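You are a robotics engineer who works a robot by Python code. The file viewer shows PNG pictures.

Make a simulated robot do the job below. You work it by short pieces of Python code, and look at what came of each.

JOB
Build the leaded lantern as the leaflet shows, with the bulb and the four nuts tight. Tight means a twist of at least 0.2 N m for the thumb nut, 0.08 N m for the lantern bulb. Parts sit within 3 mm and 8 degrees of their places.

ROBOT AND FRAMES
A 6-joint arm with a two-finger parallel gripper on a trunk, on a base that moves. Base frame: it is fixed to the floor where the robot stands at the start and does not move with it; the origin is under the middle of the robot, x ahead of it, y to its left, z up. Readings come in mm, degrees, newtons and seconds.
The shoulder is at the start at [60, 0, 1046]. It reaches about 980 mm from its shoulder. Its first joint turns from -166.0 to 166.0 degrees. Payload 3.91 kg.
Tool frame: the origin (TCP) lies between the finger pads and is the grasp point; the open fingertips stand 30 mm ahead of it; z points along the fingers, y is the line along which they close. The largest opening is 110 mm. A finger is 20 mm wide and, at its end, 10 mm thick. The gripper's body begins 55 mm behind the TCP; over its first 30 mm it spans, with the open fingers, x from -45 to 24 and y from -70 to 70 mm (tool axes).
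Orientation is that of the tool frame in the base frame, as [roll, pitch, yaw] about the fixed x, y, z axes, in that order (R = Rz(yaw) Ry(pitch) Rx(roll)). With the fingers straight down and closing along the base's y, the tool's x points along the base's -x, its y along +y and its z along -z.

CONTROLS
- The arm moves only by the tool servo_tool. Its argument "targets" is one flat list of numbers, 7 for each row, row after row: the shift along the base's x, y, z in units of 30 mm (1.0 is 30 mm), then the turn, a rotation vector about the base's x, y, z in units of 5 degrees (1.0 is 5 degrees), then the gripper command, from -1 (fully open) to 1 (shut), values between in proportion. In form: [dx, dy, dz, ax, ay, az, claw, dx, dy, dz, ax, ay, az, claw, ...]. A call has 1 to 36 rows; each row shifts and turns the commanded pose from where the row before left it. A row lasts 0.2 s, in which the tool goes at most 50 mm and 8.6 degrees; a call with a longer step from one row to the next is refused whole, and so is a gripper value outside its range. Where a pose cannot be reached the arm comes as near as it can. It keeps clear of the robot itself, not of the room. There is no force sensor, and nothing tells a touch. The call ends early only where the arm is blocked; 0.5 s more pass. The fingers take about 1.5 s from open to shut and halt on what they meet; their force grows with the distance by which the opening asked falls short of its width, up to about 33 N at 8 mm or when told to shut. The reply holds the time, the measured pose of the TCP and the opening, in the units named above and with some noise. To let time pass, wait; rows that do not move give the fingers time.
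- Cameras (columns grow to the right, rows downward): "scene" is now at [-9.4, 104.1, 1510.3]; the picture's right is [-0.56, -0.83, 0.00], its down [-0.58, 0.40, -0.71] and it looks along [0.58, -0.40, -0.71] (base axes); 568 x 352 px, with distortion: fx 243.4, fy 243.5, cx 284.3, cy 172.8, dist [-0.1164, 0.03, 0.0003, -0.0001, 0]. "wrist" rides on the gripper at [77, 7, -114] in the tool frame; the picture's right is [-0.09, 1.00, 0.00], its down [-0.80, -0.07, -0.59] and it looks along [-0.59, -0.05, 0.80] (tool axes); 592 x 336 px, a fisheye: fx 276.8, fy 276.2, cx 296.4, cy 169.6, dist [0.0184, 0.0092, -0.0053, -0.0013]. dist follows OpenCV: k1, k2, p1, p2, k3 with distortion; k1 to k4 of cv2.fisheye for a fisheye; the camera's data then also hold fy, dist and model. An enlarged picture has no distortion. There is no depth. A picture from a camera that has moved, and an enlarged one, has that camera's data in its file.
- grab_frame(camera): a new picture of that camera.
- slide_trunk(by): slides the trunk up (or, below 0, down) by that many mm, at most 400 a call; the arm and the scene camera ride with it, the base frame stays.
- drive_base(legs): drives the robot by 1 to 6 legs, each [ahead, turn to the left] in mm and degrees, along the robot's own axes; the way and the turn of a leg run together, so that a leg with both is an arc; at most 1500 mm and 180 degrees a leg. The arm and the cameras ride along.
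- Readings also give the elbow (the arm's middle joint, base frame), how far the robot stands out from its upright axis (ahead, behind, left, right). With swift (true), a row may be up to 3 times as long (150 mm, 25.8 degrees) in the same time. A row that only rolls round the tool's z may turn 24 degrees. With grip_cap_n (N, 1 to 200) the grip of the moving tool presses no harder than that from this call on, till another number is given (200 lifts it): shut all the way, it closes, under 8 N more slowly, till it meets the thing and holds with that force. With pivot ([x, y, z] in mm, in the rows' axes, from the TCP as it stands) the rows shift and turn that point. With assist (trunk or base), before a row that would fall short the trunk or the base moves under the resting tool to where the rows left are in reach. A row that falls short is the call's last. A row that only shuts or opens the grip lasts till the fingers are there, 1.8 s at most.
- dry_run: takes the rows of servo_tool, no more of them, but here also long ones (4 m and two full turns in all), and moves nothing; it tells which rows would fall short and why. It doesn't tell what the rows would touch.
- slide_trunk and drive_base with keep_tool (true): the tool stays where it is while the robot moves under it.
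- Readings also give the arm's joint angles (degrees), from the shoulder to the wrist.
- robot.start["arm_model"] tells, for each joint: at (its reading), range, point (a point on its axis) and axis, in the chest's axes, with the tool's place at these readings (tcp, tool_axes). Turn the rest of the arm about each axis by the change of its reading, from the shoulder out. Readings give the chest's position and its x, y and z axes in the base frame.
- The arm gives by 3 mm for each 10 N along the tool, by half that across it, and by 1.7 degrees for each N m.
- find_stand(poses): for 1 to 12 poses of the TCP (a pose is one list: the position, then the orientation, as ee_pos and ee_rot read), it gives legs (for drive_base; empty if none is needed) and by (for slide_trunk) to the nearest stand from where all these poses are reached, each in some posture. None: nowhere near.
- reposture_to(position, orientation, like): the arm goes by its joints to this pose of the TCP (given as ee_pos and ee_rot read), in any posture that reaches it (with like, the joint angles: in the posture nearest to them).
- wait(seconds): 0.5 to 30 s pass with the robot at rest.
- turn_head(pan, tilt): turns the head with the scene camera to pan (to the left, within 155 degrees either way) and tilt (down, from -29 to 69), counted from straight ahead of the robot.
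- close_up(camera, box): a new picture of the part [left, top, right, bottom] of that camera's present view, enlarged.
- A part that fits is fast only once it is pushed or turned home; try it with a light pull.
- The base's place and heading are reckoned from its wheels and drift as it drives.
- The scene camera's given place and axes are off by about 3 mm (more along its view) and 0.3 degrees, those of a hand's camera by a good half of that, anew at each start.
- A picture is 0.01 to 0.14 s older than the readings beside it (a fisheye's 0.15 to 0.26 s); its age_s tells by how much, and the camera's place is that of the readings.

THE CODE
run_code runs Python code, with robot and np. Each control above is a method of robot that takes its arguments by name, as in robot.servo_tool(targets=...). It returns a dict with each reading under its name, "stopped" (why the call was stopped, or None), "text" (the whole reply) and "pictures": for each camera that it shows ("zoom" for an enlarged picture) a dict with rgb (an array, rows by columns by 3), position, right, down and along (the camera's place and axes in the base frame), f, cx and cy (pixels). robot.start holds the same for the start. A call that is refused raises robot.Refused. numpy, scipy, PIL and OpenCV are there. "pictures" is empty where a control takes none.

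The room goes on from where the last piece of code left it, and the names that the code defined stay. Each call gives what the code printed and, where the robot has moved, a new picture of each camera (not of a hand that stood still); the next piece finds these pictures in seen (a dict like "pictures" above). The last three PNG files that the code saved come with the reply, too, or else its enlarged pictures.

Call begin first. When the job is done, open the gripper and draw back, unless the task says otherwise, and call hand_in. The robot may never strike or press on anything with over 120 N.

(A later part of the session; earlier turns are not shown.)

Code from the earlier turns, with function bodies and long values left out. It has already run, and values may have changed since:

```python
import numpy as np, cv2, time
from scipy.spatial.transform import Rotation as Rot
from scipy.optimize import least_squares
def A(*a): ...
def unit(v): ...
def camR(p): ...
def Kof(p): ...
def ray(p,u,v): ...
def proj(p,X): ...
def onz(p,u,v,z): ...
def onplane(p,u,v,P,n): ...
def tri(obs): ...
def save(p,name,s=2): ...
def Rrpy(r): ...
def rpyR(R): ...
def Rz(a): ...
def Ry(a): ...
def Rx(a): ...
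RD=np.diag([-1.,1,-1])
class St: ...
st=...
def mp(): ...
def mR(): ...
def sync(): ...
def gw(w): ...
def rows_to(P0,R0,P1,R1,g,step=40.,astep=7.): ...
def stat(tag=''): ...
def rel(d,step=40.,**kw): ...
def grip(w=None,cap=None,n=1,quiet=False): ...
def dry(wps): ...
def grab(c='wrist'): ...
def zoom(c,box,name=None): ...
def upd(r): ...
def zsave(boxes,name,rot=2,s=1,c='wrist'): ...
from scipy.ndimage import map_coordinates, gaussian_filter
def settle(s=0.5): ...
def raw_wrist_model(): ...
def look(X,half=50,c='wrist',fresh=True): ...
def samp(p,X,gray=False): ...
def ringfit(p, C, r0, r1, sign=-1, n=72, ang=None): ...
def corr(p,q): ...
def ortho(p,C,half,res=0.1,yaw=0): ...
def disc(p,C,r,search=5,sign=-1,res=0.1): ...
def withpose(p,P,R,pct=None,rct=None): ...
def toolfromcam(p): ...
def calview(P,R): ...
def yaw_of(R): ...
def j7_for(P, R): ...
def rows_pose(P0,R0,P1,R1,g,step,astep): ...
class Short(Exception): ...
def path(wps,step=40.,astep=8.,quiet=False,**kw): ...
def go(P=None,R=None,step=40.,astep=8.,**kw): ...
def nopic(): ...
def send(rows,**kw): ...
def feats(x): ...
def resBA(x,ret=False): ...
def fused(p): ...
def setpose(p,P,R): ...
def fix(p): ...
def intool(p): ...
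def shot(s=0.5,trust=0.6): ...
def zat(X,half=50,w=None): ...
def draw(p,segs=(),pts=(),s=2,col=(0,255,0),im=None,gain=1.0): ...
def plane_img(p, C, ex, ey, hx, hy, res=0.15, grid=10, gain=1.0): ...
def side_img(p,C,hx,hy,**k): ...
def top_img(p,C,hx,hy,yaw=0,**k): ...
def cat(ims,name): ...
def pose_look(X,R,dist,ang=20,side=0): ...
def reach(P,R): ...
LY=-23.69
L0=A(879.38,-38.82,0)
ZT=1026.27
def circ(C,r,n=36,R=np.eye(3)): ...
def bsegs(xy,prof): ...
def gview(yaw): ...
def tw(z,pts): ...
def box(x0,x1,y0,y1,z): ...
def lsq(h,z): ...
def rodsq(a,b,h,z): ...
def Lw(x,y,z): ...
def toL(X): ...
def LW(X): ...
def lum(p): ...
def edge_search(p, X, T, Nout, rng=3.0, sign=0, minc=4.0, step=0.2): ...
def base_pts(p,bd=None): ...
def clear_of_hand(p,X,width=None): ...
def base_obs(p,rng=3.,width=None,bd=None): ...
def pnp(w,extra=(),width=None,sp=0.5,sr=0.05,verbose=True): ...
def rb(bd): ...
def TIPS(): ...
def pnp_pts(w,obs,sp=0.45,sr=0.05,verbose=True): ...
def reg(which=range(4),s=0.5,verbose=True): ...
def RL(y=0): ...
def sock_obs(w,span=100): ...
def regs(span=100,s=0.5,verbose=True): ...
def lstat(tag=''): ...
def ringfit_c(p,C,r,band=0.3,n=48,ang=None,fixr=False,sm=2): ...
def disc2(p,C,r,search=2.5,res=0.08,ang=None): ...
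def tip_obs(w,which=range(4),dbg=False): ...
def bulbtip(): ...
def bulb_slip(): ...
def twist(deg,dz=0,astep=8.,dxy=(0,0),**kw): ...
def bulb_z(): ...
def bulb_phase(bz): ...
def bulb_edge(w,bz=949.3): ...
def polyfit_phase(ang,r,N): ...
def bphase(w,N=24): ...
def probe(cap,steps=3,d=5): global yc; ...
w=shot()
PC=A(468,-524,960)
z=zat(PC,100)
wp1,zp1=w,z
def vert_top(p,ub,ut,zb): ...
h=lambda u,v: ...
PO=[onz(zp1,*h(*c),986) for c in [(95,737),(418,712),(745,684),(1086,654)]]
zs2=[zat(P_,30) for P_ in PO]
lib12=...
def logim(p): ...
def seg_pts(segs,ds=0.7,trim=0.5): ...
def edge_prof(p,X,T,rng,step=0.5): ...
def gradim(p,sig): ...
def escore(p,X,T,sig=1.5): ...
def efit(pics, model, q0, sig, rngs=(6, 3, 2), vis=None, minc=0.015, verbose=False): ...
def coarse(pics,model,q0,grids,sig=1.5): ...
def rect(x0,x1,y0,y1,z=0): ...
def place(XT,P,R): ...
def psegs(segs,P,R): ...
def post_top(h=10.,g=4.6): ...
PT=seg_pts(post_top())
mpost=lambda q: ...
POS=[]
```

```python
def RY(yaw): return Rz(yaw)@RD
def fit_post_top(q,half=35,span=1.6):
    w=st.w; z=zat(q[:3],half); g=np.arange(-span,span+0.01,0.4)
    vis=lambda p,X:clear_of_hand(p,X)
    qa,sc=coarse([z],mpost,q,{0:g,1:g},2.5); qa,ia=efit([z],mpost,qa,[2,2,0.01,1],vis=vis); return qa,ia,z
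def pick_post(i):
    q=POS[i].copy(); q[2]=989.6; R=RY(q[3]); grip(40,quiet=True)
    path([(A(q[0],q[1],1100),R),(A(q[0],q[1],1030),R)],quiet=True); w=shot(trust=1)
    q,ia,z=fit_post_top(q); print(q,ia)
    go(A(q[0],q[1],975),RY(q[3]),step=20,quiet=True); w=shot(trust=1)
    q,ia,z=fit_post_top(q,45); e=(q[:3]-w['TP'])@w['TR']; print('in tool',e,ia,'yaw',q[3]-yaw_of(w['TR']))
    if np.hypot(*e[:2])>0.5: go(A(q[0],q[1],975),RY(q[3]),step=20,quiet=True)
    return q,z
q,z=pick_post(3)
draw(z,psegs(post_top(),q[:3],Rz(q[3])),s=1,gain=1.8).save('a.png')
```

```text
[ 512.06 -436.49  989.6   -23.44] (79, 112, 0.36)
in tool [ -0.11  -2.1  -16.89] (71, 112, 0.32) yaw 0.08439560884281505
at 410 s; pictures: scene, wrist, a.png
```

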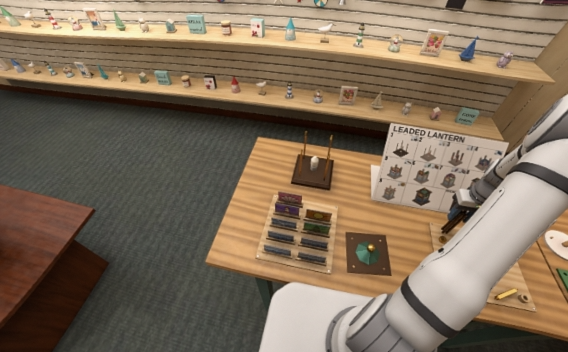

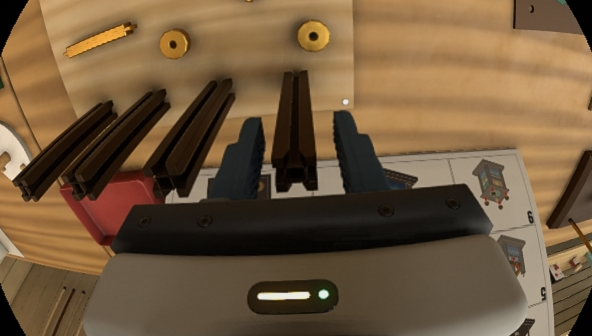

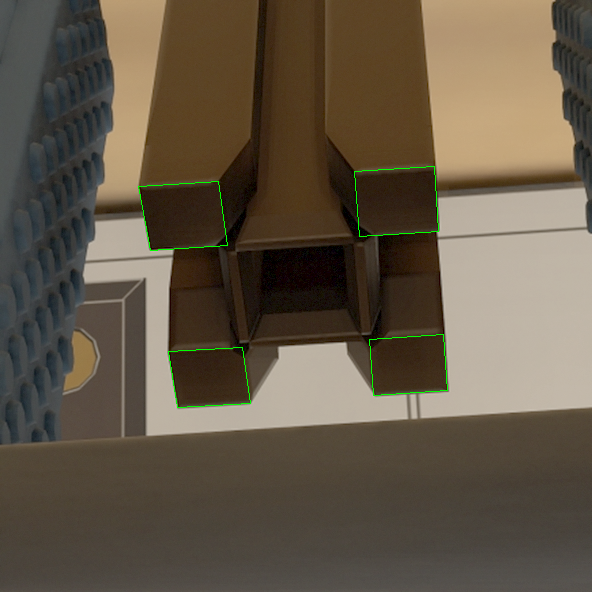

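```python
PH=131.6
def post_full():
    # post frame: origin top centre, z up, -x faces the camera
    s=post_top()
    for sg in(-1,1):
        s+=[[(-10,sg*10,-1),(-10,sg*10,-PH)],[(-10,sg*2.6,-8),(-10,sg*2.6,-PH+8)],[(-10,sg*4.6,-PH),(-10,sg*10,-PH)]]
    return s
_a=seg_pts(post_top()); _b=seg_pts([s for s in post_full()[4:] if abs(s[0][2]-s[1][2])>1],ds=2.5); _c=seg_pts([s for s in post_full()[4:] if abs(s[0][2]-s[1][2])<1],ds=0.3,trim=0.8)
PF=(np.vstack([_a[0],_b[0],_c[0]]),np.vstack([_a[1],_b[1],_c[1]]))
def Rq(q): return Rot.from_rotvec(q,degrees=True).as_matrix()
mpostH=lambda q:place(PF,q[:3],Rq(q[3:6])@RD)
def post_inhand(q0,sig=(1,1,0.5,1,1,1)):
    w=st.w; z=intool(zoom('wrist',[232,62,362,198]))
    q,info=efit([z],mpostH,q0,sig,rngs=(6,3,2)); bot=q[:3]+Rq(q[3:6])@RD@A(0,0,-PH)
    print(' inhand',q,info,'bottom',bot); return q,bot,z
for it in range(3):
    w=shot(trust=1); q,ia,z=fit_post_top(q,45); e=(q[:3]-w['TP'])@w['TR']; print('in tool',e,ia)
    if np.hypot(*e[:2])<0.5: break
    go(A(q[0],q[1],975),RY(q[3]),step=20,quiet=True)
qh0=np.r_[e,Rot.from_matrix(w['TR'].T@Rz(q[3])@RD.T).as_rotvec(degrees=True)]; print(qh0)
qh,bot,z0=post_inhand(qh0,(1,1,0.05,1,1,1))
grip(None,cap=20,n=2); w=shot()
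rel([0,0,25],step=8); w=shot()
qh,bot,z1=post_inhand(qh)
cat([draw(z_,psegs(post_full(),q_[:3],Rq(q_[3:])@RD),s=1.3,gain=1.8).crop((200,0,570,770)) for z_,q_ in((z0,qh0),(z1,qh))],'a.png')
```

```text
in tool [  0.33  -0.64 -15.08] (78, 112, 0.31)
in tool [ -0.37   0.35 -14.31] (81, 112, 0.27)
in tool [ -0.17   0.64 -14.52] (73, 112, 0.28)
[ -0.17   0.64 -14.52   0.25   0.09   0.19]
 inhand [ -0.08   0.63 -14.56   0.2    0.28   0.12] (310, 334, 0.14) bottom [  0.56   0.18 117.03]
grip t 414.4 pos [ 511.8 -437.3  974.4] err [ 0.35  0.4  -0.6 ] rerr [ 0.24 -0.21  0.17] w 19.9 J [37.6, 40.9, 0.0, 102.9, 0.4, 36.1, -37.8]  
 t 416.1 pos [ 512.  -436.5  998. ] err [ 0.62  0.86 -1.5 ] rerr [ 0.14 -0.12  0.05] w 19.9 J [37.6, 38.5, 0.0, 102.8, 0.3, 38.8, -37.8]  
 inhand [  0.43   0.   -14.77   0.02   0.04   0.  ] (312, 334, 0.15) bottom [  0.51  -0.05 116.83]
at 417 s; pictures: scene, wrist, a.png
```

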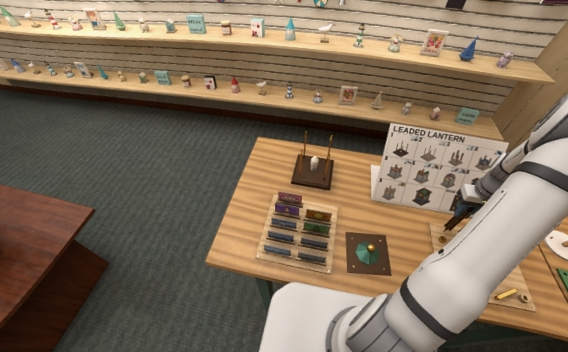

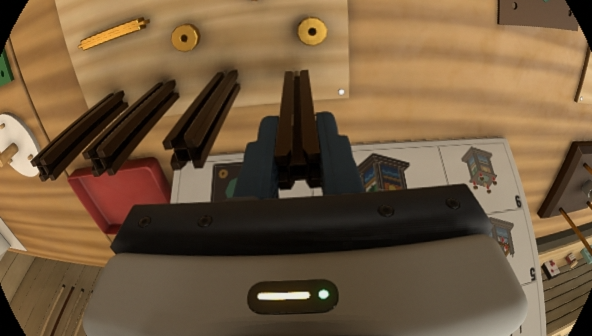

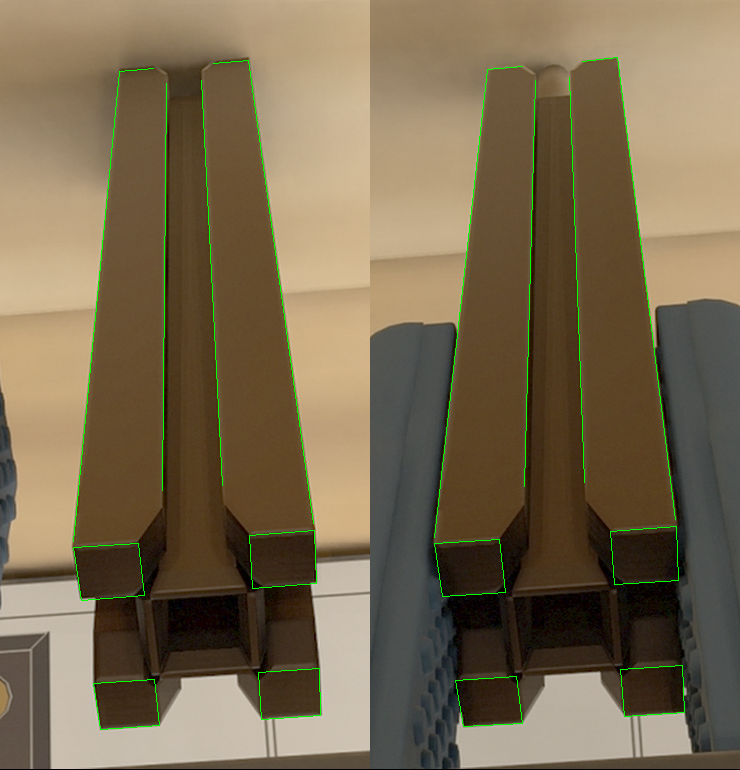

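```python
def post_goal(qh,ab,zbot):
    # tool pose so that the post stands upright over rod ab with its bottom at zbot
    Rp=Rq(qh[3:6])@RD; R=Rz(LY)@Rp.T; bot=qh[:3]+Rp@A(0,0,-PH)
    return Lw(ab[0],ab[1],zbot)-R@bot,R
def post_err(qh,ab):
    w=st.w; Rp=w['TR']@Rq(qh[3:6])@RD; top=w['TP']+w['TR']@qh[:3]; bot=top+Rp@A(0,0,-PH)
    return toL(bot)-A(ab[0],ab[1],0),(toL(top)-A(ab[0],ab[1],0))[:2],round(np.degrees(np.arctan2(Rp[1,0],Rp[0,0]))-LY,2)
def carry_post(ab):
    rel([0,0,45],step=10,quiet=True); go(A(st.P[0],st.P[1],1200),step=30,quiet=True)
    path([(A(600,-250,1210),RL(0)),(Lw(ab[0]-60,ab[1],1190),RL(0))],quiet=True)
def align_post(qh,ab,zb,n=3,tol=0.45):
    for it in range(n):
        P,R=post_goal(qh,ab,zb); go(P,R,step=15,quiet=True); w=reg(verbose=False); e=post_err(qh,ab); print(' bot/top/yaw',*e)
        if np.hypot(*e[0][:2])<tol: break
    return e
ab=(50,50); carry_post(ab); w=shot(); qh,bot,z1=post_inhand(qh)
e=align_post(qh,ab,ZT+8)
z=zat(Lw(ab[0],ab[1],ZT),30); draw(z,[circ(Lw(*ab,ZT),2)]+psegs(post_full(),st.w['TP']+st.w['TR']@qh[:3],st.w['TR']@Rq(qh[3:])@RD),s=1,gain=1.5).save('a.png')
```

```text
inhand [  0.45  -0.01 -14.84   0.01   0.03   0.05] (299, 334, 0.15) bottom [  0.51  -0.04 116.76]
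 bot/top/yaw [   1.05    0.3  1033.9 ] [1.11 0.68] -0.16
 bot/top/yaw [  -0.36   -0.2  1033.91] [-0.55  0.1 ] -0.16
at 427 s; pictures: scene, wrist, a.png
```

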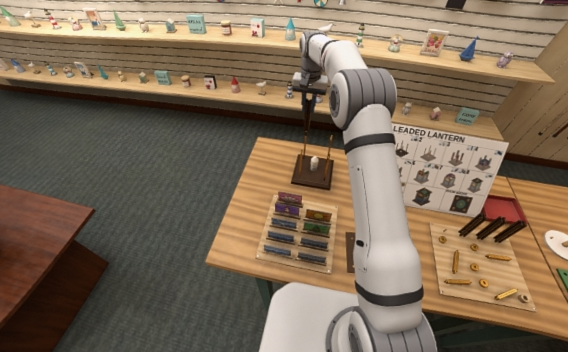

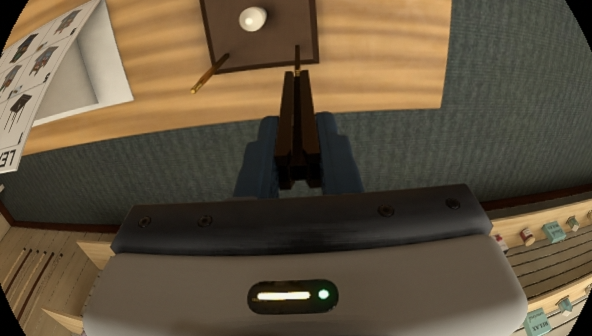

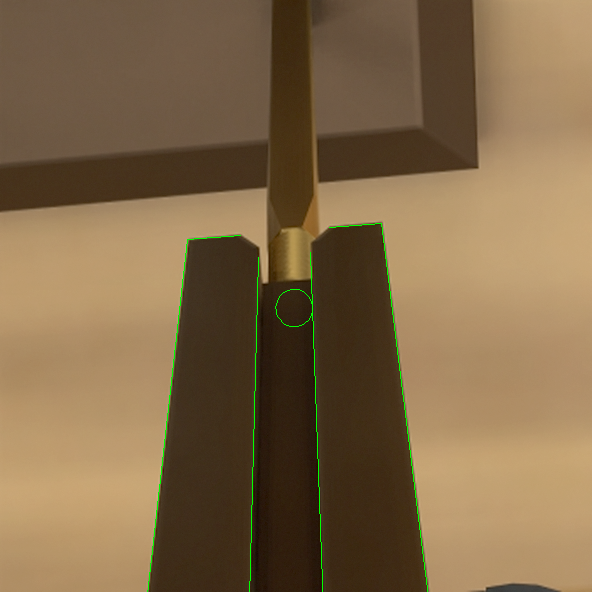

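```python
def lower_post(qh,ab,zs,step=5):
    for zb in zs:
        P,R=post_goal(qh,ab,zb); go(P,R,step=step,quiet=True); w=reg(verbose=False); q2,bot,z=post_inhand(qh,(1,1,1,1,1,1)); e=post_err(q2,ab); print('goal',zb,' bot/top/yaw',*e)
        if e[0][2]-zb>2.0: print('STALL'); return False
    return True
ok=lower_post(qh,ab,[ZT-3,ZT-12,ZT-35],step=4)
if ok: ok=lower_post(qh,ab,[940,885],step=10)
nopic()
```

```text
inhand [  0.42  -0.01 -14.79   0.01   0.07   0.03] (303, 334, 0.15) bottom [  0.58  -0.02 116.81]
goal 1023.27  bot/top/yaw [   0.21   -0.78 1024.47] [ 0.27 -0.57] 0.3
 inhand [  0.42  -0.02 -14.79  -0.01   0.07   0.02] (304, 334, 0.17) bottom [  0.58   0.01 116.81]
goal 1014.27  bot/top/yaw [  -0.41   -0.18 1014.93] [-0.41 -0.31] -0.25
 inhand [  0.4   -0.02 -14.76  -0.     0.     0.02] (300, 334, 0.13) bottom [  0.41  -0.02 116.84]
goal 991.27  bot/top/yaw [  0.55   0.01 991.09] [ 1.09 -0.03] 0.27
 inhand [  0.41  -0.02 -14.77  -0.01   0.07   0.02] (297, 334, 0.16) bottom [  0.56   0.   116.83]
goal 940  bot/top/yaw [ -0.06   0.09 939.74] [0.39 0.08] 0.3
 inhand [  0.44  -0.01 -14.84   0.01   0.03   0.08] (291, 334, 0.21) bottom [  0.51  -0.03 116.76]
goal 885  bot/top/yaw [ -0.07  -0.22 884.54] [ 0.01 -0.27] -0.19
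at 437 s; pictures: scene, wrist, none.png
```

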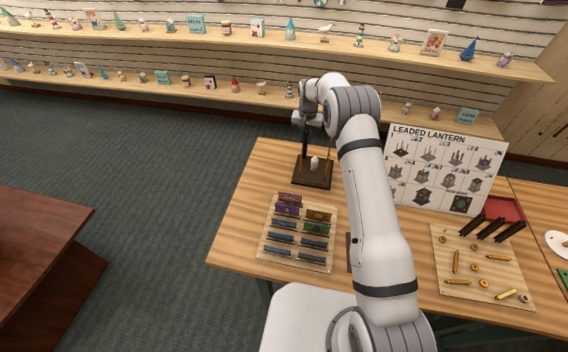

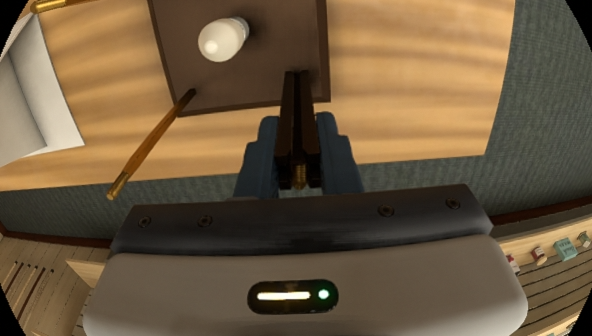

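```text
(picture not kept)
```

```python
def seat_post(qh,ab,over=3.5):
    P,R=post_goal(qh,ab,876-over); go(P,R,step=4,quiet=True); Pc=st.P.copy(); w=reg(verbose=False); q2,bot,z=post_inhand(qh,(1,1,1,1,1,1)); e=post_err(q2,ab); print('seated',*e)
    st.P=Pc; rel([0,0,over-0.8],quiet=True); grip(36,quiet=True); w=reg(verbose=False)
    go(A(st.P[0],st.P[1],1075),step=25,quiet=True); w=reg(verbose=False)
    return e
e=seat_post(qh,ab)
z=zat(Lw(*ab,1008),35); q,info=efit([z],mpost,np.r_[Lw(*ab,1007.6),LY],[0.5,0.5,1,2],vis=lambda p,X:clear_of_hand(p,X)); print(toL(q[:3]),q[3]-LY,info)
draw(z,psegs(post_top(),q[:3],Rz(q[3])),s=1,gain=1.5).save('a.png')
```

```text
inhand [  0.44  -0.01 -14.86  -0.01   0.09   0.02] (280, 334, 0.16) bottom [  0.65   0.   116.74]
seated [ -0.1    0.24 876.65] [0.15 0.1 ] -0.16
[  50.17   49.68 1007.46] -0.16757951980321195 (90, 112, 0.3)
at 442 s; pictures: scene, wrist, a.png
```

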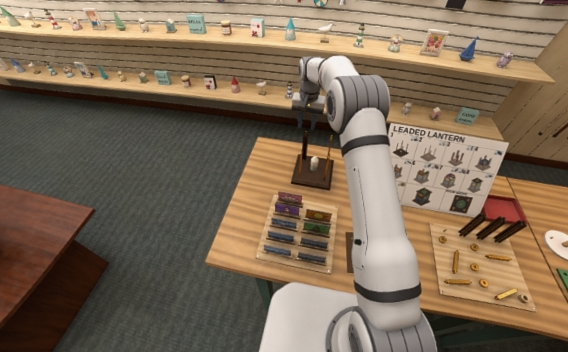

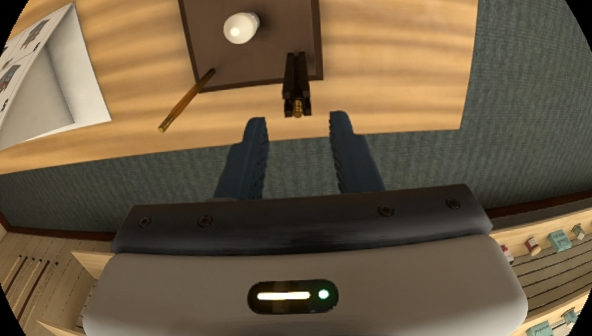

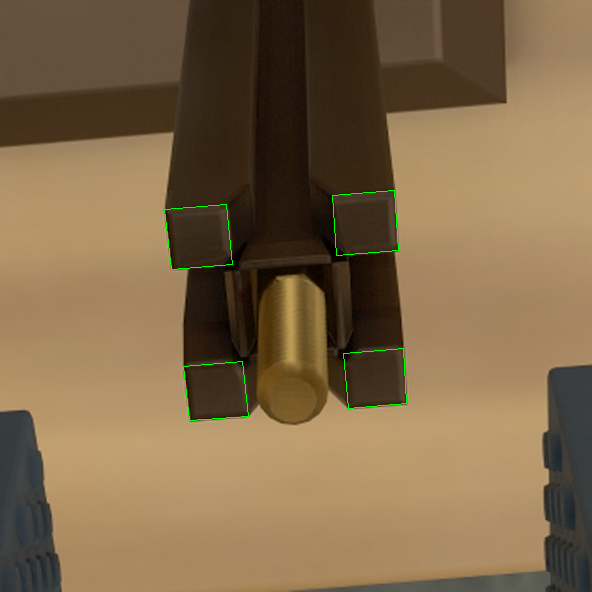

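```python
def fetch_post(i):
    go(A(st.P[0],st.P[1],1190),quiet=True); go(A(600,-250,1200),RL(0),quiet=True); go(A(POS[i][0],POS[i][1],1150),RL(0),quiet=True)
    q,z=pick_post(i)
    for it in range(2):
        w=shot(trust=1); q,ia,z=fit_post_top(q,45); e=(q[:3]-w['TP'])@w['TR']; print('in tool',e,ia)
        if np.hypot(*e[:2])<0.8: break
        go(A(q[0],q[1],975),RY(q[3]),step=20,quiet=True)
    assert np.hypot(*e[:2])<1.5 and ia[2]<0.6
    grip(None,cap=20,n=2,quiet=True); assert 18.5<st.r['gripper_width']<21
    w=shot(); rel([0,0,25],step=8,quiet=True); w=shot()
    qh,bot,z1=post_inhand(np.r_[e[0],0,e[2],0,0,0]); return qh
ab=(50,-50); qh=fetch_post(2); carry_post(ab); w=shot(); qh,bot,z1=post_inhand(qh)
e=align_post(qh,ab,ZT+8)
z=zat(Lw(ab[0],ab[1],ZT),30); draw(z,[circ(Lw(*ab,ZT),2)]+psegs(post_full(),st.w['TP']+st.w['TR']@qh[:3],st.w['TR']@Rq(qh[3:])@RD),s=0.7,gain=1.5).save('a.png')
```

```text
[ 486.27 -497.69  989.6   -23.59] (75, 112, 0.33)
in tool [  0.89  -0.43 -14.07] (78, 112, 0.31) yaw -0.24640008241085454
in tool [  0.26   0.16 -14.11] (76, 112, 0.25)
 inhand [  0.82   0.   -14.69   0.03  -0.4   -0.11] (300, 334, 0.11) bottom [ -0.09  -0.07 116.91]
 inhand [  0.88  -0.01 -14.79   0.04  -0.42   0.04] (299, 334, 0.18) bottom [ -0.08  -0.09 116.81]
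 bot/top/yaw [   0.22    0.68 1033.53] [0.22 0.77] -0.16
 bot/top/yaw [  -0.18    0.46 1034.57] [-0.09  0.59] 0.34
 bot/top/yaw [   0.45   -0.31 1034.44] [ 0.3  -0.24] -0.15
at 468 s; pictures: scene, wrist, a.png
```

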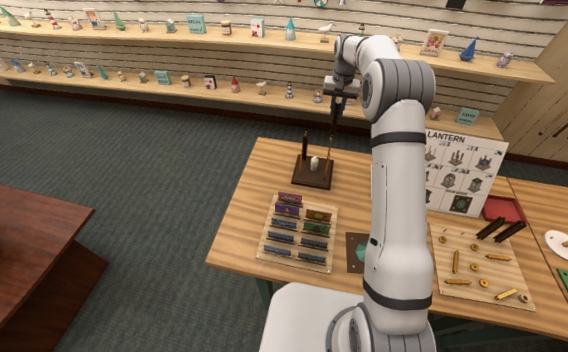

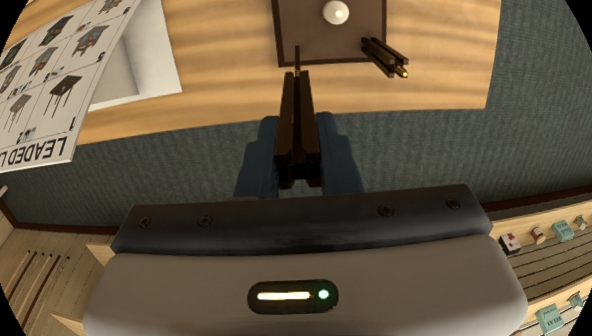

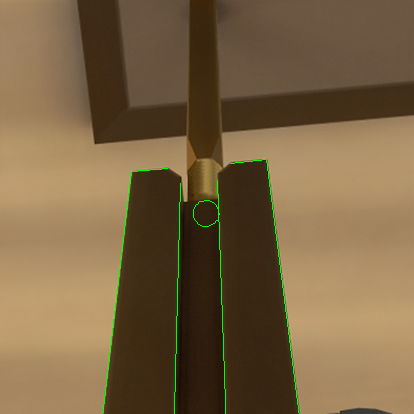

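```python
def finish_post(qh,ab):
    assert lower_post(qh,ab,[ZT-3,ZT-12,ZT-35],step=4)
    assert lower_post(qh,ab,[940,885],step=10)
    e=seat_post(qh,ab)
    z=zat(Lw(*ab,1008),35); q,info=efit([z],mpost,np.r_[Lw(*ab,1007.6),LY],[0.5,0.5,1,2],vis=lambda p,X:clear_of_hand(p,X)); print('POST',toL(q[:3]),q[3]-LY,info)
finish_post(qh,ab)
ab=(-50,50); qh=fetch_post(1); carry_post(ab); w=shot(); qh,bot,z1=post_inhand(qh)
e=align_post(qh,ab,ZT+8)
z=zat(Lw(ab[0],ab[1],ZT),30); draw(z,[circ(Lw(*ab,ZT),2)]+psegs(post_full(),st.w['TP']+st.w['TR']@qh[:3],st.w['TR']@Rq(qh[3:])@RD),s=0.7,gain=1.5).save('a.png')
```

```text
inhand [  0.79  -0.01 -14.65   0.02  -0.36  -0.05] (301, 334, 0.16) bottom [ -0.04  -0.05 116.94]
goal 1023.27  bot/top/yaw [  -0.36   -0.56 1023.3 ] [-0.38 -0.47] -0.01
 inhand [  0.81  -0.01 -14.68   0.02  -0.37  -0.05] (298, 334, 0.16) bottom [ -0.04  -0.07 116.92]
goal 1014.27  bot/top/yaw [  -0.18    0.33 1014.57] [-0.    1.07] -0.02
 inhand [  0.79  -0.01 -14.66   0.03  -0.43  -0.02] (295, 334, 0.14) bottom [ -0.2   -0.08 116.94]
goal 991.27  bot/top/yaw [  0.54   0.   989.46] [ 1.  -0.5] 0.36
 inhand [  0.76  -0.01 -14.61   0.02  -0.37  -0.08] (297, 334, 0.15) bottom [ -0.08  -0.04 116.98]
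goal 940  bot/top/yaw [  0.52   0.2  941.07] [-0.08 -0.42] 0.02
 inhand [  0.84  -0.01 -14.74   0.03  -0.42   0.02] (298, 334, 0.2) bottom [ -0.11  -0.08 116.85]
goal 885  bot/top/yaw [  0.21   0.18 884.28] [0.   0.21] -0.08
 inhand [  0.78  -0.01 -14.73   0.01  -0.34  -0.07] (297, 334, 0.18) bottom [  0.    -0.03 116.87]
seated [  0.11  -0.22 875.84] [ 0.07 -0.47] 0.03
POST [  49.92  -50.09 1007.22] -0.006966639299076149 (79, 112, 0.19)
[ 458.42 -558.3   989.6   -23.41] (88, 112, 0.35)
in tool [  0.72  -0.12 -15.37] (66, 112, 0.33) yaw -0.6683260791332266
in tool [  0.47   0.07 -13.71] (96, 112, 0.28)
 inhand [  1.    -0.02 -14.14  -0.04  -0.34  -0.13] (311, 334, 0.15) bottom [  0.23   0.07 117.46]
 inhand [  1.01  -0.01 -14.22  -0.04  -0.36  -0.13] (306, 334, 0.16) bottom [  0.19   0.07 117.37]
 bot/top/yaw [   0.4    -0.42 1034.62] [ 0.13 -0.9 ] -0.02
 bot/top/yaw [   0.49    0.79 1034.01] [0.34 0.51] -0.03
 bot/top/yaw [  -1.25   -1.3  1034.8 ] [-0.35 -0.51] -0.05
at 508 s; pictures: scene, wrist, a.png
```

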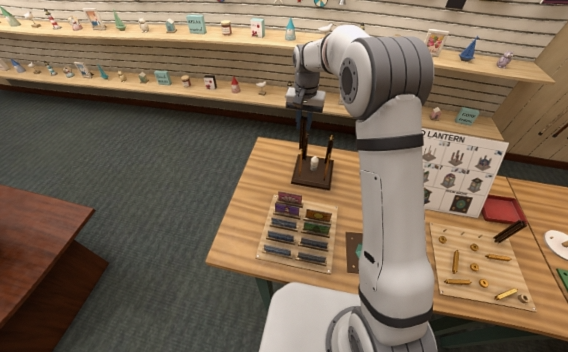

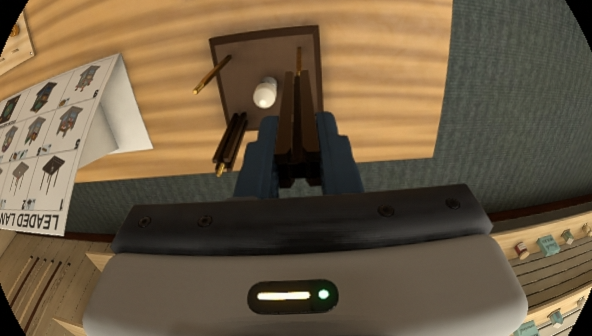

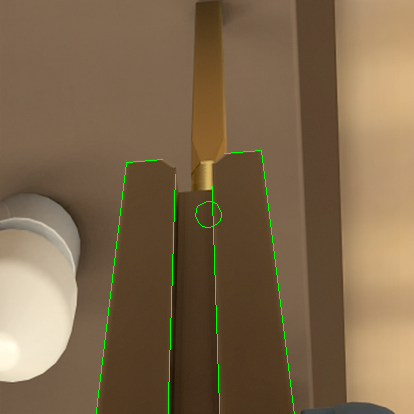

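```python
lib13=r'''
def nudgeL(d,step=5.,**kw):
    return go(st.P+Rz(LY)@np.asarray(d,float),st.R,step=step,quiet=True,**kw)
'''
exec(lib13); open('/workdir/lib13.py','w').write(lib13)
def align_post(qh,ab,zb,n=5,tol=0.5,first=True):
    if first: P,R=post_goal(qh,ab,zb); go(P,R,step=15,quiet=True); w=reg(verbose=False)
    for it in range(n):
        e=post_err(qh,ab); print(' bot/top/yaw',*e)
        if np.hypot(*e[0][:2])<tol: break
        nudgeL([-0.8*e[0][0],-0.8*e[0][1],0]); w=reg(verbose=False)
    return e
def lower_post(qh,ab,zs,step=5):
    for zb in zs:
        e=post_err(qh,ab); d=e[0][:2] if zb>960 else (e[0][:2]+e[1])/2
        nudgeL([-0.6*d[0],-0.6*d[1],zb-e[0][2]],step); w=reg(verbose=False); q2,bot,z=post_inhand(qh,(1,1,1,1,1,1)); e=post_err(q2,ab); print('goal',zb,' bot/top/yaw',*e)
        if e[0][2]-zb>2.0: print('STALL'); return False
    return True
def post_inhand(q0,sig=(1,1,0.5,1,1,1)):
    w=st.w; z=intool(zoom('wrist',[232,62,362,198]))
    q,info=efit([z],mpostH,q0,sig,rngs=(6,3,2)); bot=q[:3]+Rq(q[3:6])@RD@A(0,0,-PH)
    if np.abs(q-q0).max()>0.5 or info[2]>0.3: print(' inhand',q,info,'bottom',bot)
    return q,bot,z
e=align_post(qh,ab,ZT+8,first=False)
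assert np.hypot(*e[0][:2])<0.8
finish_post(qh,ab)
ab=(-50,-50); qh=fetch_post(0); carry_post(ab); w=shot(); qh,bot,z1=post_inhand(qh)
e=align_post(qh,ab,ZT+8)
z=zat(Lw(ab[0],ab[1],ZT),30); draw(z,[circ(Lw(*ab,ZT),2)]+psegs(post_full(),st.w['TP']+st.w['TR']@qh[:3],st.w['TR']@Rq(qh[3:])@RD),s=0.7,gain=1.5).save('a.png')
```

```text
bot/top/yaw [  -1.25   -1.3  1034.8 ] [-0.35 -0.51] -0.05
 bot/top/yaw [  -0.77   -0.08 1034.29] [0.03 0.95] -0.03
 bot/top/yaw [  -0.78   -0.09 1034.22] [0.03 0.93] -0.02
 bot/top/yaw [  -0.78   -0.09 1034.22] [0.02 0.93] -0.02
 bot/top/yaw [   0.43    0.35 1034.94] [1.43 1.31] -0.06
goal 1023.27  bot/top/yaw [   0.67   -0.45 1022.88] [1.55 0.26] -0.06
goal 1014.27  bot/top/yaw [   0.43    0.42 1014.7 ] [1.25 1.48] -0.02
goal 991.27  bot/top/yaw [ -0.16   0.29 991.71] [0.45 1.41] -0.03
goal 940  bot/top/yaw [ -0.07  -0.4  940.2 ] [0.25 0.73] -0.07
goal 885  bot/top/yaw [ -0.28  -0.41 884.5 ] [0.08 0.26] -0.07
seated [ -0.     0.78 876.28] [0.48 0.7 ] 0.28
POST [ -50.2    50.28 1008.25] 0.32762008735232584 (86, 112, 0.2)
[ 432.73 -618.67  989.6   -23.56] (88, 112, 0.39)
in tool [ -0.84  -0.86 -14.31] (75, 112, 0.21) yaw -0.2193492177343792
in tool [  0.7   -0.58 -14.91] (84, 112, 0.21)
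in tool [  0.     0.11 -14.27] (78, 112, 0.26)
 inhand [  0.44  -0.04 -15.    -0.08   0.2   -0.14] (302, 334, 0.12) bottom [  0.9    0.14 116.6 ]
 bot/top/yaw [  -0.03    1.52 1033.24] [0.27 1.6 ] -0.07
 bot/top/yaw [  -0.44    0.34 1033.86] [-0.07  0.58] -0.08
 bot/top/yaw [   0.01   -0.58 1034.26] [ 0.3  -0.29] -0.09
 bot/top/yaw [   0.07    0.42 1034.69] [0.49 0.59] -0.06
at 556 s; pictures: scene, wrist, a.png
```

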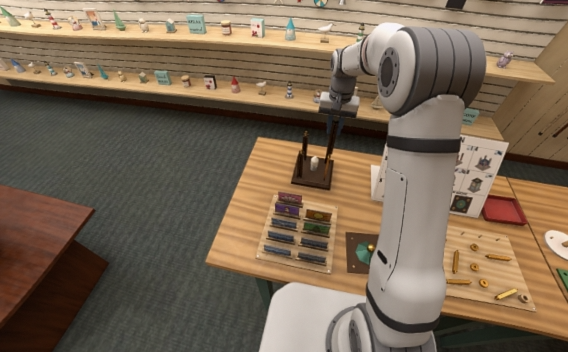

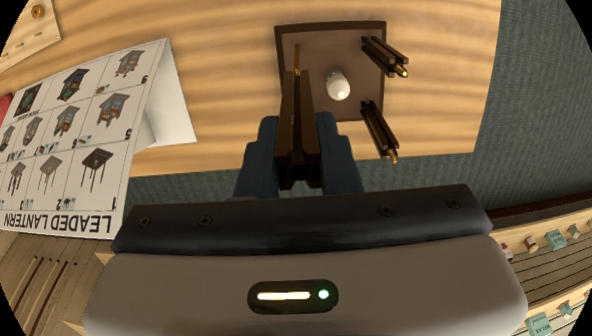

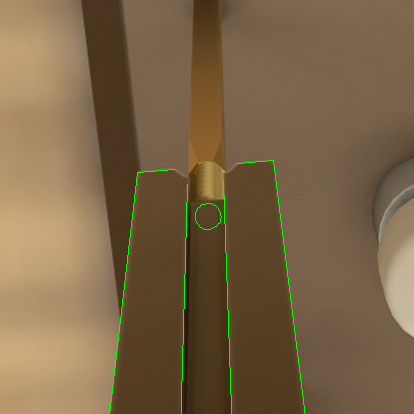

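```python
finish_post(qh,ab)
grip(110,quiet=True); go(Lw(-15,0,1110),RL(0),quiet=True); w=reg()
for ab in [(-50,-50),(-50,50),(50,-50),(50,50)]:
    z=zat(Lw(*ab,1008),30); q,info=efit([z],mpost,np.r_[Lw(*ab,1007.6),LY],[0.3,0.3,1,2],vis=lambda p,X:clear_of_hand(p,X)); print('POST',toL(q[:3]),round(q[3]-LY,2),info)
draw(zat(Lw(0,0,980),95),s=1.3,gain=1.5).save('a.png')
```

```text
goal 1023.27  bot/top/yaw [   0.63    0.21 1022.59] [0.89 0.5 ] -0.04
goal 1014.27  bot/top/yaw [  -0.02    0.04 1015.56] [0.13 0.33] -0.1
goal 991.27  bot/top/yaw [  0.28   0.01 990.34] [0.42 0.2 ] -0.12
goal 940  bot/top/yaw [  0.13  -0.11 941.09] [ 0.43 -0.01] -0.1
goal 885  bot/top/yaw [  0.08  -0.19 885.74] [0.5  0.01] -0.0
seated [  1.1    0.32 875.72] [0.89 0.21] 0.45
POST [ -50.01  -50.01 1008.39] 0.4946785854304494 (83, 112, 0.23)
 pnp n 4 corr [-0.25 -0.71  0.46 -0.02  0.02  0.  ] res [-0.1, 0.0, 0.1, 0.0, 0.0, 0.1, -0.1, -0.1]
POST [ -49.93  -50.09 1008.05] 0.34 (76, 112, 0.35)
POST [ -50.37   50.05 1008.68] 0.32 (81, 112, 0.18)
POST [  49.93  -50.08 1007.9 ] -0.12 (70, 112, 0.38)
POST [  49.83   49.79 1008.09] -0.16 (80, 112, 0.42)
at 573 s; pictures: scene, wrist, a.png
```

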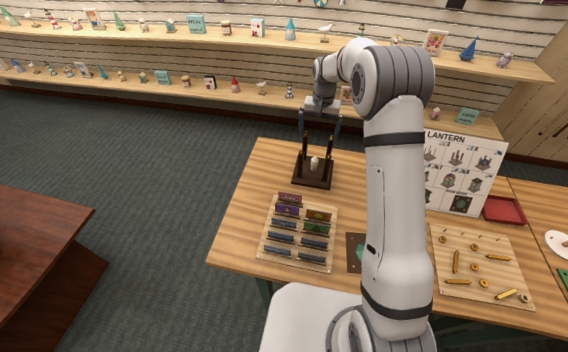

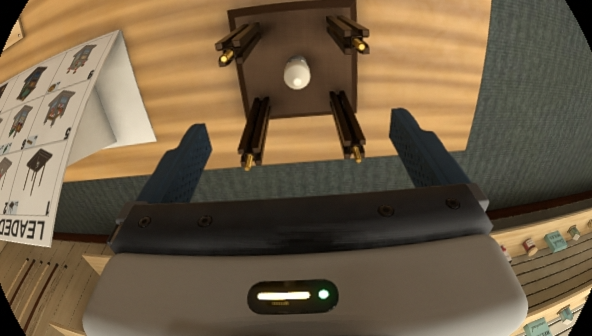

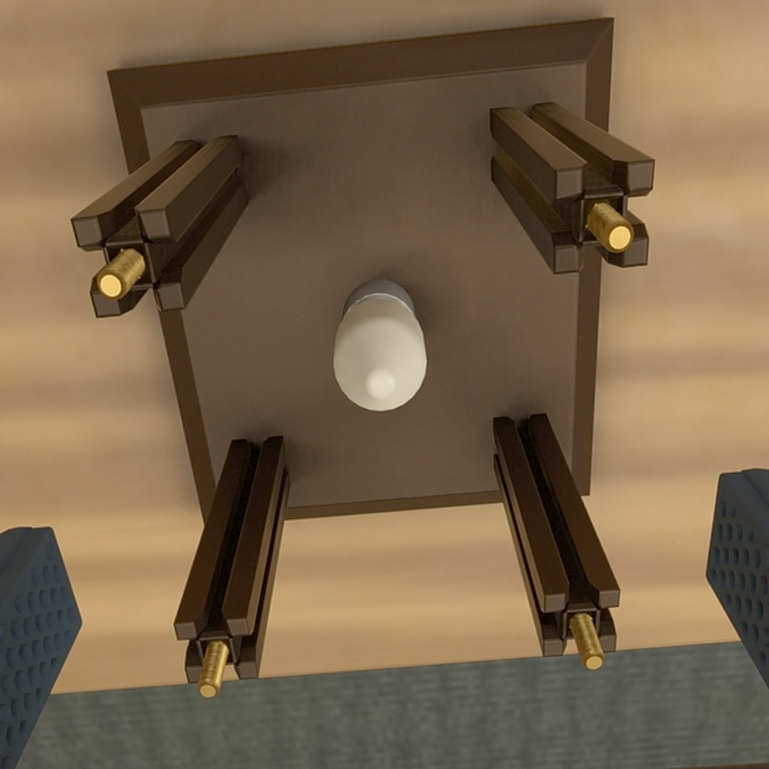

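```python
go(A(640,70,1120),RL(0),quiet=True); stat(); wk1=shot(); zk1=zat(A(585,90,890),110)
draw(zk1,s=1.8,gain=1.2).save('a.png')
```

```text
t 575.2 pos [ 640.6   69.5 1124.9] err [ 0.6 -0.5  4.9] rerr [-0.31  0.03 -0.11] w 110.1 J [-28.5, 10.0, 0.0, 125.4, -0.4, 44.7, 29.3]
at 576 s; pictures: scene, wrist, a.png
```

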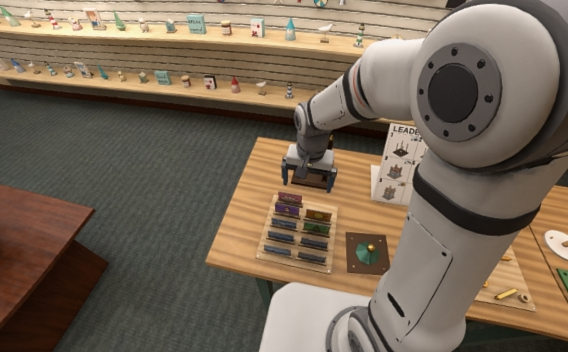

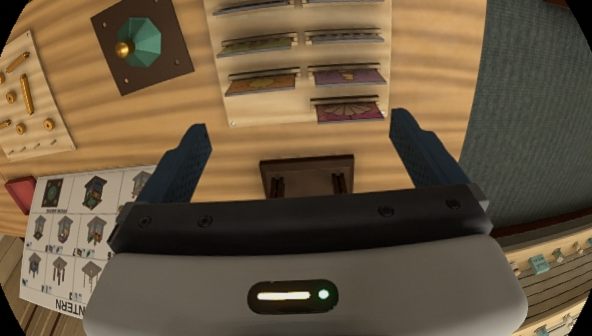

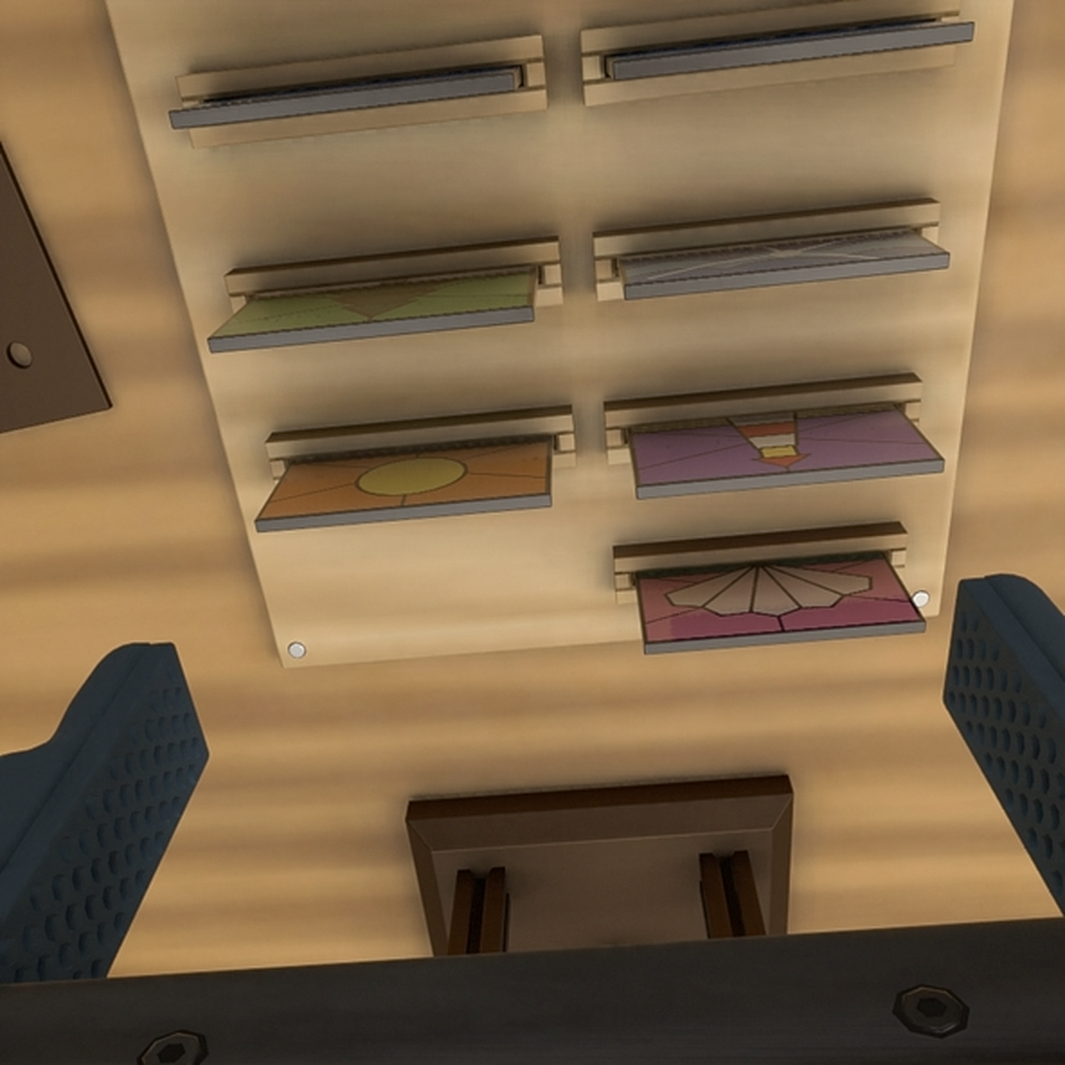

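```python
R=RL(180)@Ry(0); R=Rz(LY+180)@Ry(-10)@RD; P=A(660,60,1090); print(reach(P,R))
go(P,R); wk2=shot(); zk2=zat(A(570,95,890),90)
draw(zk2,s=1.8,gain=1.2).save('a.png')
```

```text
True
 t 581.0 pos [ 659.8   57.5 1087.4] err [-0.2 -2.5 -2.6] rerr [-0.12 -0.27  0.09] w 110.1 J [-24.6, 19.9, 0.0, 118.9, 5.4, 50.4, -159.0]
at 581 s; pictures: scene, wrist, a.png
```

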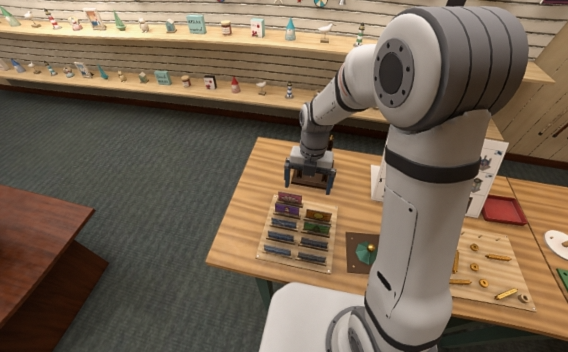

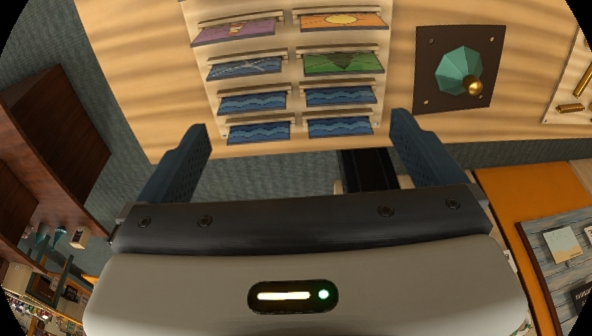

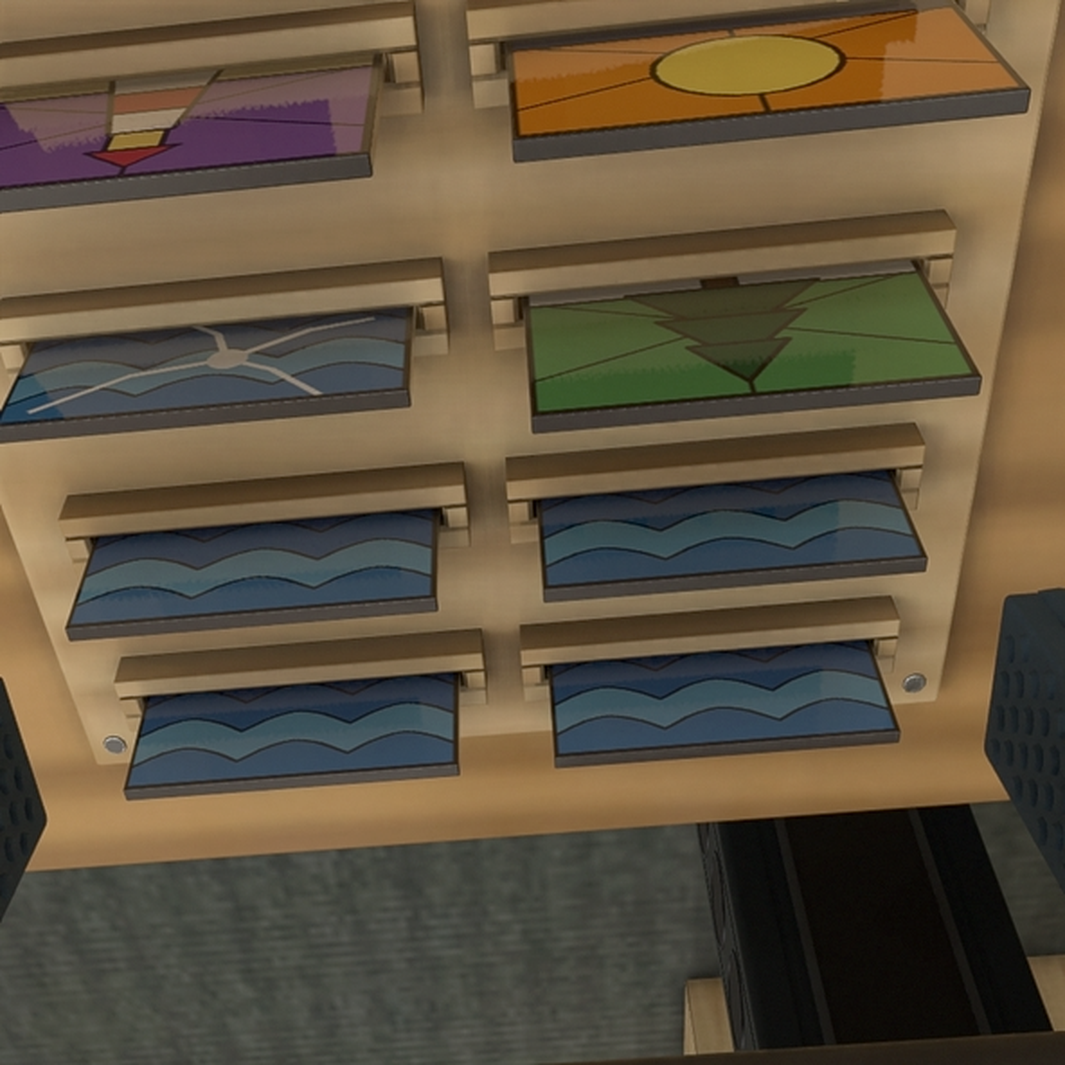

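```python
h18=lambda u,v:((u+0.5)/1.8-0.5,(v+0.5)/1.8-0.5)
def t2(a,b): X,e=tri([(zk1,*h18(*a)),(zk2,*h18(*b))]); return X,e
for n,(a1,b1,a2,b2) in dict(sun=((256,525),(1029,100),(551,499),(514,149)),tree=((209,344),(979,385),(532,313),(532,422)),w2r=((170,120),(926,564),(519,79),(545,593)),w2l=((610,68),(436,604),(973,31),(68,633))).items():
    (X1,e1),(X2,e2)=t2(a1,b1),t2(a2,b2); print(n,toL(X1),toL(X2),e1,e2,np.linalg.norm(X1-X2))
print('board',toL(tri([(zk1,*h18(296,650))]+[(zk1,*h18(296,650))])[0]) if 0 else toL(onz(zk1,*h18(296,650),859)))
PANE={}
for n,(p,a,b,zt) in dict(sun=(zk1,(256,525),(551,499),925),tree=(zk1,(209,344),(532,313),925),light=(zk1,(637,492),(943,465),925),shell=(zk1,(645,648),(925,626),925),w2r=(zk2,(545,593),(926,564),911),w2l=(zk2,(68,633),(436,604),911),w1r=(zk2,(556,761),(898,736),911),w1l=(zk2,(126,793),(458,769),911)).items():
    X1,X2=onz(p,*h18(*a),zt),onz(p,*h18(*b),zt); PANE[n]=toL((X1+X2)/2); print(n,PANE[n],np.linalg.norm(X1-X2))
print('shoulder in L',toL(np.array(st.r['chest position'])+60*np.array(st.r['chest axes'][0])))
```

```text
sun [-228.12  -92.53  923.02] [-228.34   -5.2   922.33] [0.69 0.69] [0.74 0.74] 87.32456961795081
tree [-278.27  -92.64  922.77] [-278.38   -5.48  922.09] [0.49 0.49] [0.49 0.49] 87.15464212507194
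w2r [-328.13  -92.91  907.  ] [-329.01   -5.01  905.06] [0.39 0.39] [1.45 1.45] 87.92751057358294
w2l [-329.27   19.1   905.77] [-329.12  106.95  905.96] [0.1 0.1] [0.77 0.77] 87.85682453376519
board [-156.36 -108.88  859.  ]
sun [-229.08  -47.77  925.  ] 86.82781244882807
tree [-278.83  -48.14  925.  ] 86.54045798527771
light [-229.34   63.74  925.  ] 86.56683103486529
shell [-179.6    64.07  925.  ] 86.58693852461555
w2r [-325.4   -49.24  911.  ] 85.63711494313455
w2l [-325.8    61.35  911.  ] 85.6041625710647
w1r [-374.73  -49.18  911.  ] 85.41674254742416
w1l [-374.87   61.13  911.  ] 85.46865674356684
shoulder in L [-606.36 -187.43 1179.29]
at 581 s; pictures: none, as the robot has not moved
```

```python
BOARD={'posts':[toL(p[:3]) for p in POS]}
go(Lw(-150,0,1150),RL(0),quiet=True)
r=upd(robot.drive_base(legs=[[-55,0]])); print(r['text']); sync(); w=shot(trust=1)
lib14=r'''
def relocate(views=((-10,0,1100,0),(-5,10,1090,0),(0,0,1095,90),(0,0,1095,-90)),search=6):
    global L0,LY,ZT
    data=[]
    for k,(x,y,z_,yaw) in enumerate(views):
        go(Lw(x,y,z_),RL(yaw),quiet=True); w=shot(); ob=[]
        for i,t in enumerate(TIPS()):
            u,v=proj(w,t)
            if not(15<u<577 and 6<v<200) or not clear_of_hand(w,t[None])[0]: continue
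            z=zat(t,28,w); C,rad,e,sc=disc2(z,t,1.97,search=search if k==0 else 3,res=0.1)
            if sc>0.4 and e<0.06 and abs(rad-1.97)<0.1: ob.append((z,i,proj(z,C)))
        data.append((w,ob))
        def res(x):
            o=[]
            for j,(w,ob) in enumerate(data):
                q=x[4+6*j:10+6*j]; o+=[q[:3]/0.42,q[3:]/0.04]
                for z,i,uv in ob:
                    a,b=[(-1,-1),(-1,1),(1,-1),(1,1)][i]; X=A(x[0],x[1],x[2])+Rz(x[3])@A(50*a,50*b,0)
                    o.append((proj(setpose(z,w['TP']+q[:3],Rot.from_rotvec(q[3:],degrees=True).as_matrix()@w['TR']),X)-uv)/0.4)
            return np.concatenate(o+[[(x[2]-1026.27)/0.3]])
        s=least_squares(res,np.r_[L0[:2],ZT,LY,np.zeros(6*len(data))]); print(len(ob),s.x[:4],round(np.abs(s.fun).max(),1))
        L0=A(s.x[0],s.x[1],0); LY=s.x[3]
    print('z of tips',s.x[2])
'''
exec(lib14); open('/workdir/lib14.py','w').write(lib14)
relocate(); nopic()
```

```text
time: 587.9
ee_pos: [690.0, 46.4, 1151.8]
ee_rot: [-179.8, 0.0, 156.2]
gripper_width: 110.1
joint angles: [-22.1, 20.0, 0.0, 106.0, -0.1, 54.0, 22.7]
elbow: [368.8, 52.9, 1539.6]
trunk travel left (down, up): [-604.0, 6.0]
robot x, y, heading: [144.0, 79.3, -23.2]
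stands out: [573.0, 260.0, 263.0, 263.0]
chest position: [141.1, 80.2, 1178.9]
chest axes: [[0.9184, -0.3957, 0.0006], [0.3957, 0.9184, 0.0], [-0.0005, 0.0003, 1.0]]
head pan, tilt: [12.1, 50.1]
4 [ 879.23  -39.74 1026.37  -23.69] 0.5
4 [ 879.23  -39.45 1026.39  -23.69] 0.7
4 [ 879.3   -39.17 1026.41  -23.71] 1.3
4 [ 879.42  -39.24 1026.39  -23.7 ] 1.4
z of tips 1026.3931815516303
at 601 s; pictures: scene, wrist, none.png
```

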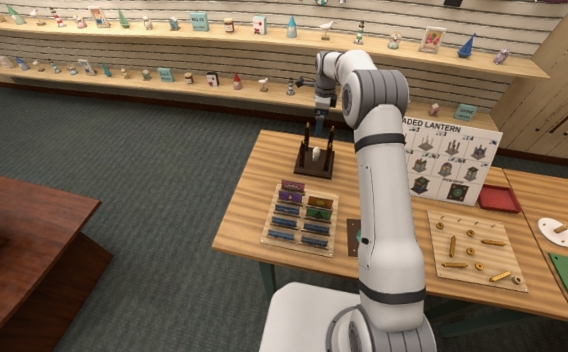

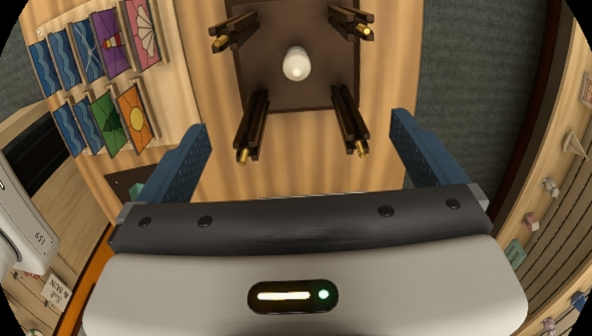

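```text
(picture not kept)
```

```python
PW,PTK=88.,4.
def pane_segs(H,vis_h=None,W=None,T=None):
    W=W or PW; T=T or PTK; a,b=W/2,T/2; hh=H if vis_h is None else vis_h
    s=[rect(-a,a,-b,b)]+[[(-a,sg*b,0),(-a,sg*b,-hh)] for sg in(-1,1)]
    if vis_h is None: s.append([(-a,-b,-H),(-a,b,-H)])
    return s
def mixpts(segs):
    X=[];T=[]
    for sg in segs:
        sg=np.asarray(sg,float)
        for a,b in zip(sg[:-1],sg[1:]):
            L=np.linalg.norm(b-a); x,t=seg_pts([[a,b]],ds=max(0.2,L/30),trim=0.6 if L<8 else 1.5); X.append(x);T.append(t)
    return np.vstack(X),np.vstack(T)
def mpane(H,vis_h):
    XT=mixpts(pane_segs(H,vis_h)); return lambda q:place(XT,q[:3],Rz(q[3])@Rx(q[4]))
PANE={'w1r':A(-379,-49,906),'w1l':A(-379,63,906),'w2r':A(-329,-49,906),'w2l':A(-329,63,906),'tree':A(-278.5,-49,922.3),'sun':A(-228.3,-49,922.3),'light':A(-228.5,63,922.3),'shell':A(-178.5,63,922.3)}
grip(20,quiet=True)
c=PANE['w2l']; yaw=90
path([(Lw(-200,50,1130),RL(0)),(LW(c+A(0,-10,150)),RL(yaw)),(LW(c+A(0,-10,80)),RL(yaw))]); w=shot(trust=1)
z=zat(LW(c),75); m=mpane(48,30); g=np.arange(-3,3.1,0.5)
q,sc=coarse([z],m,np.r_[LW(c),LY+yaw,0],{0:g,1:g},1.5); q,info=efit([z],m,q,[3,3,0.01,2,2],vis=lambda p,X:clear_of_hand(p,X)); print(toL(q[:3]),q[3]-LY,q[4],info,sc)
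draw(z,psegs(pane_segs(48,30),q[:3],Rz(q[3])@Rx(q[4])),s=1.6).save('a.png')
```

```text
t 610.2 pos [598.  143.  983.8] err [-1.48  1.45 -2.2 ] rerr [-0.1   0.26  0.1 ] w 20.1 J [-35.6, 28.7, 0.0, 127.2, -0.2, 24.4, -53.9]  
[-329.26   63.79  906.  ] 90.35615021361414 0.3658528334708224 (111, 142, 0.3) 0.8292470484054706
at 611 s; pictures: scene, wrist, a.png
```

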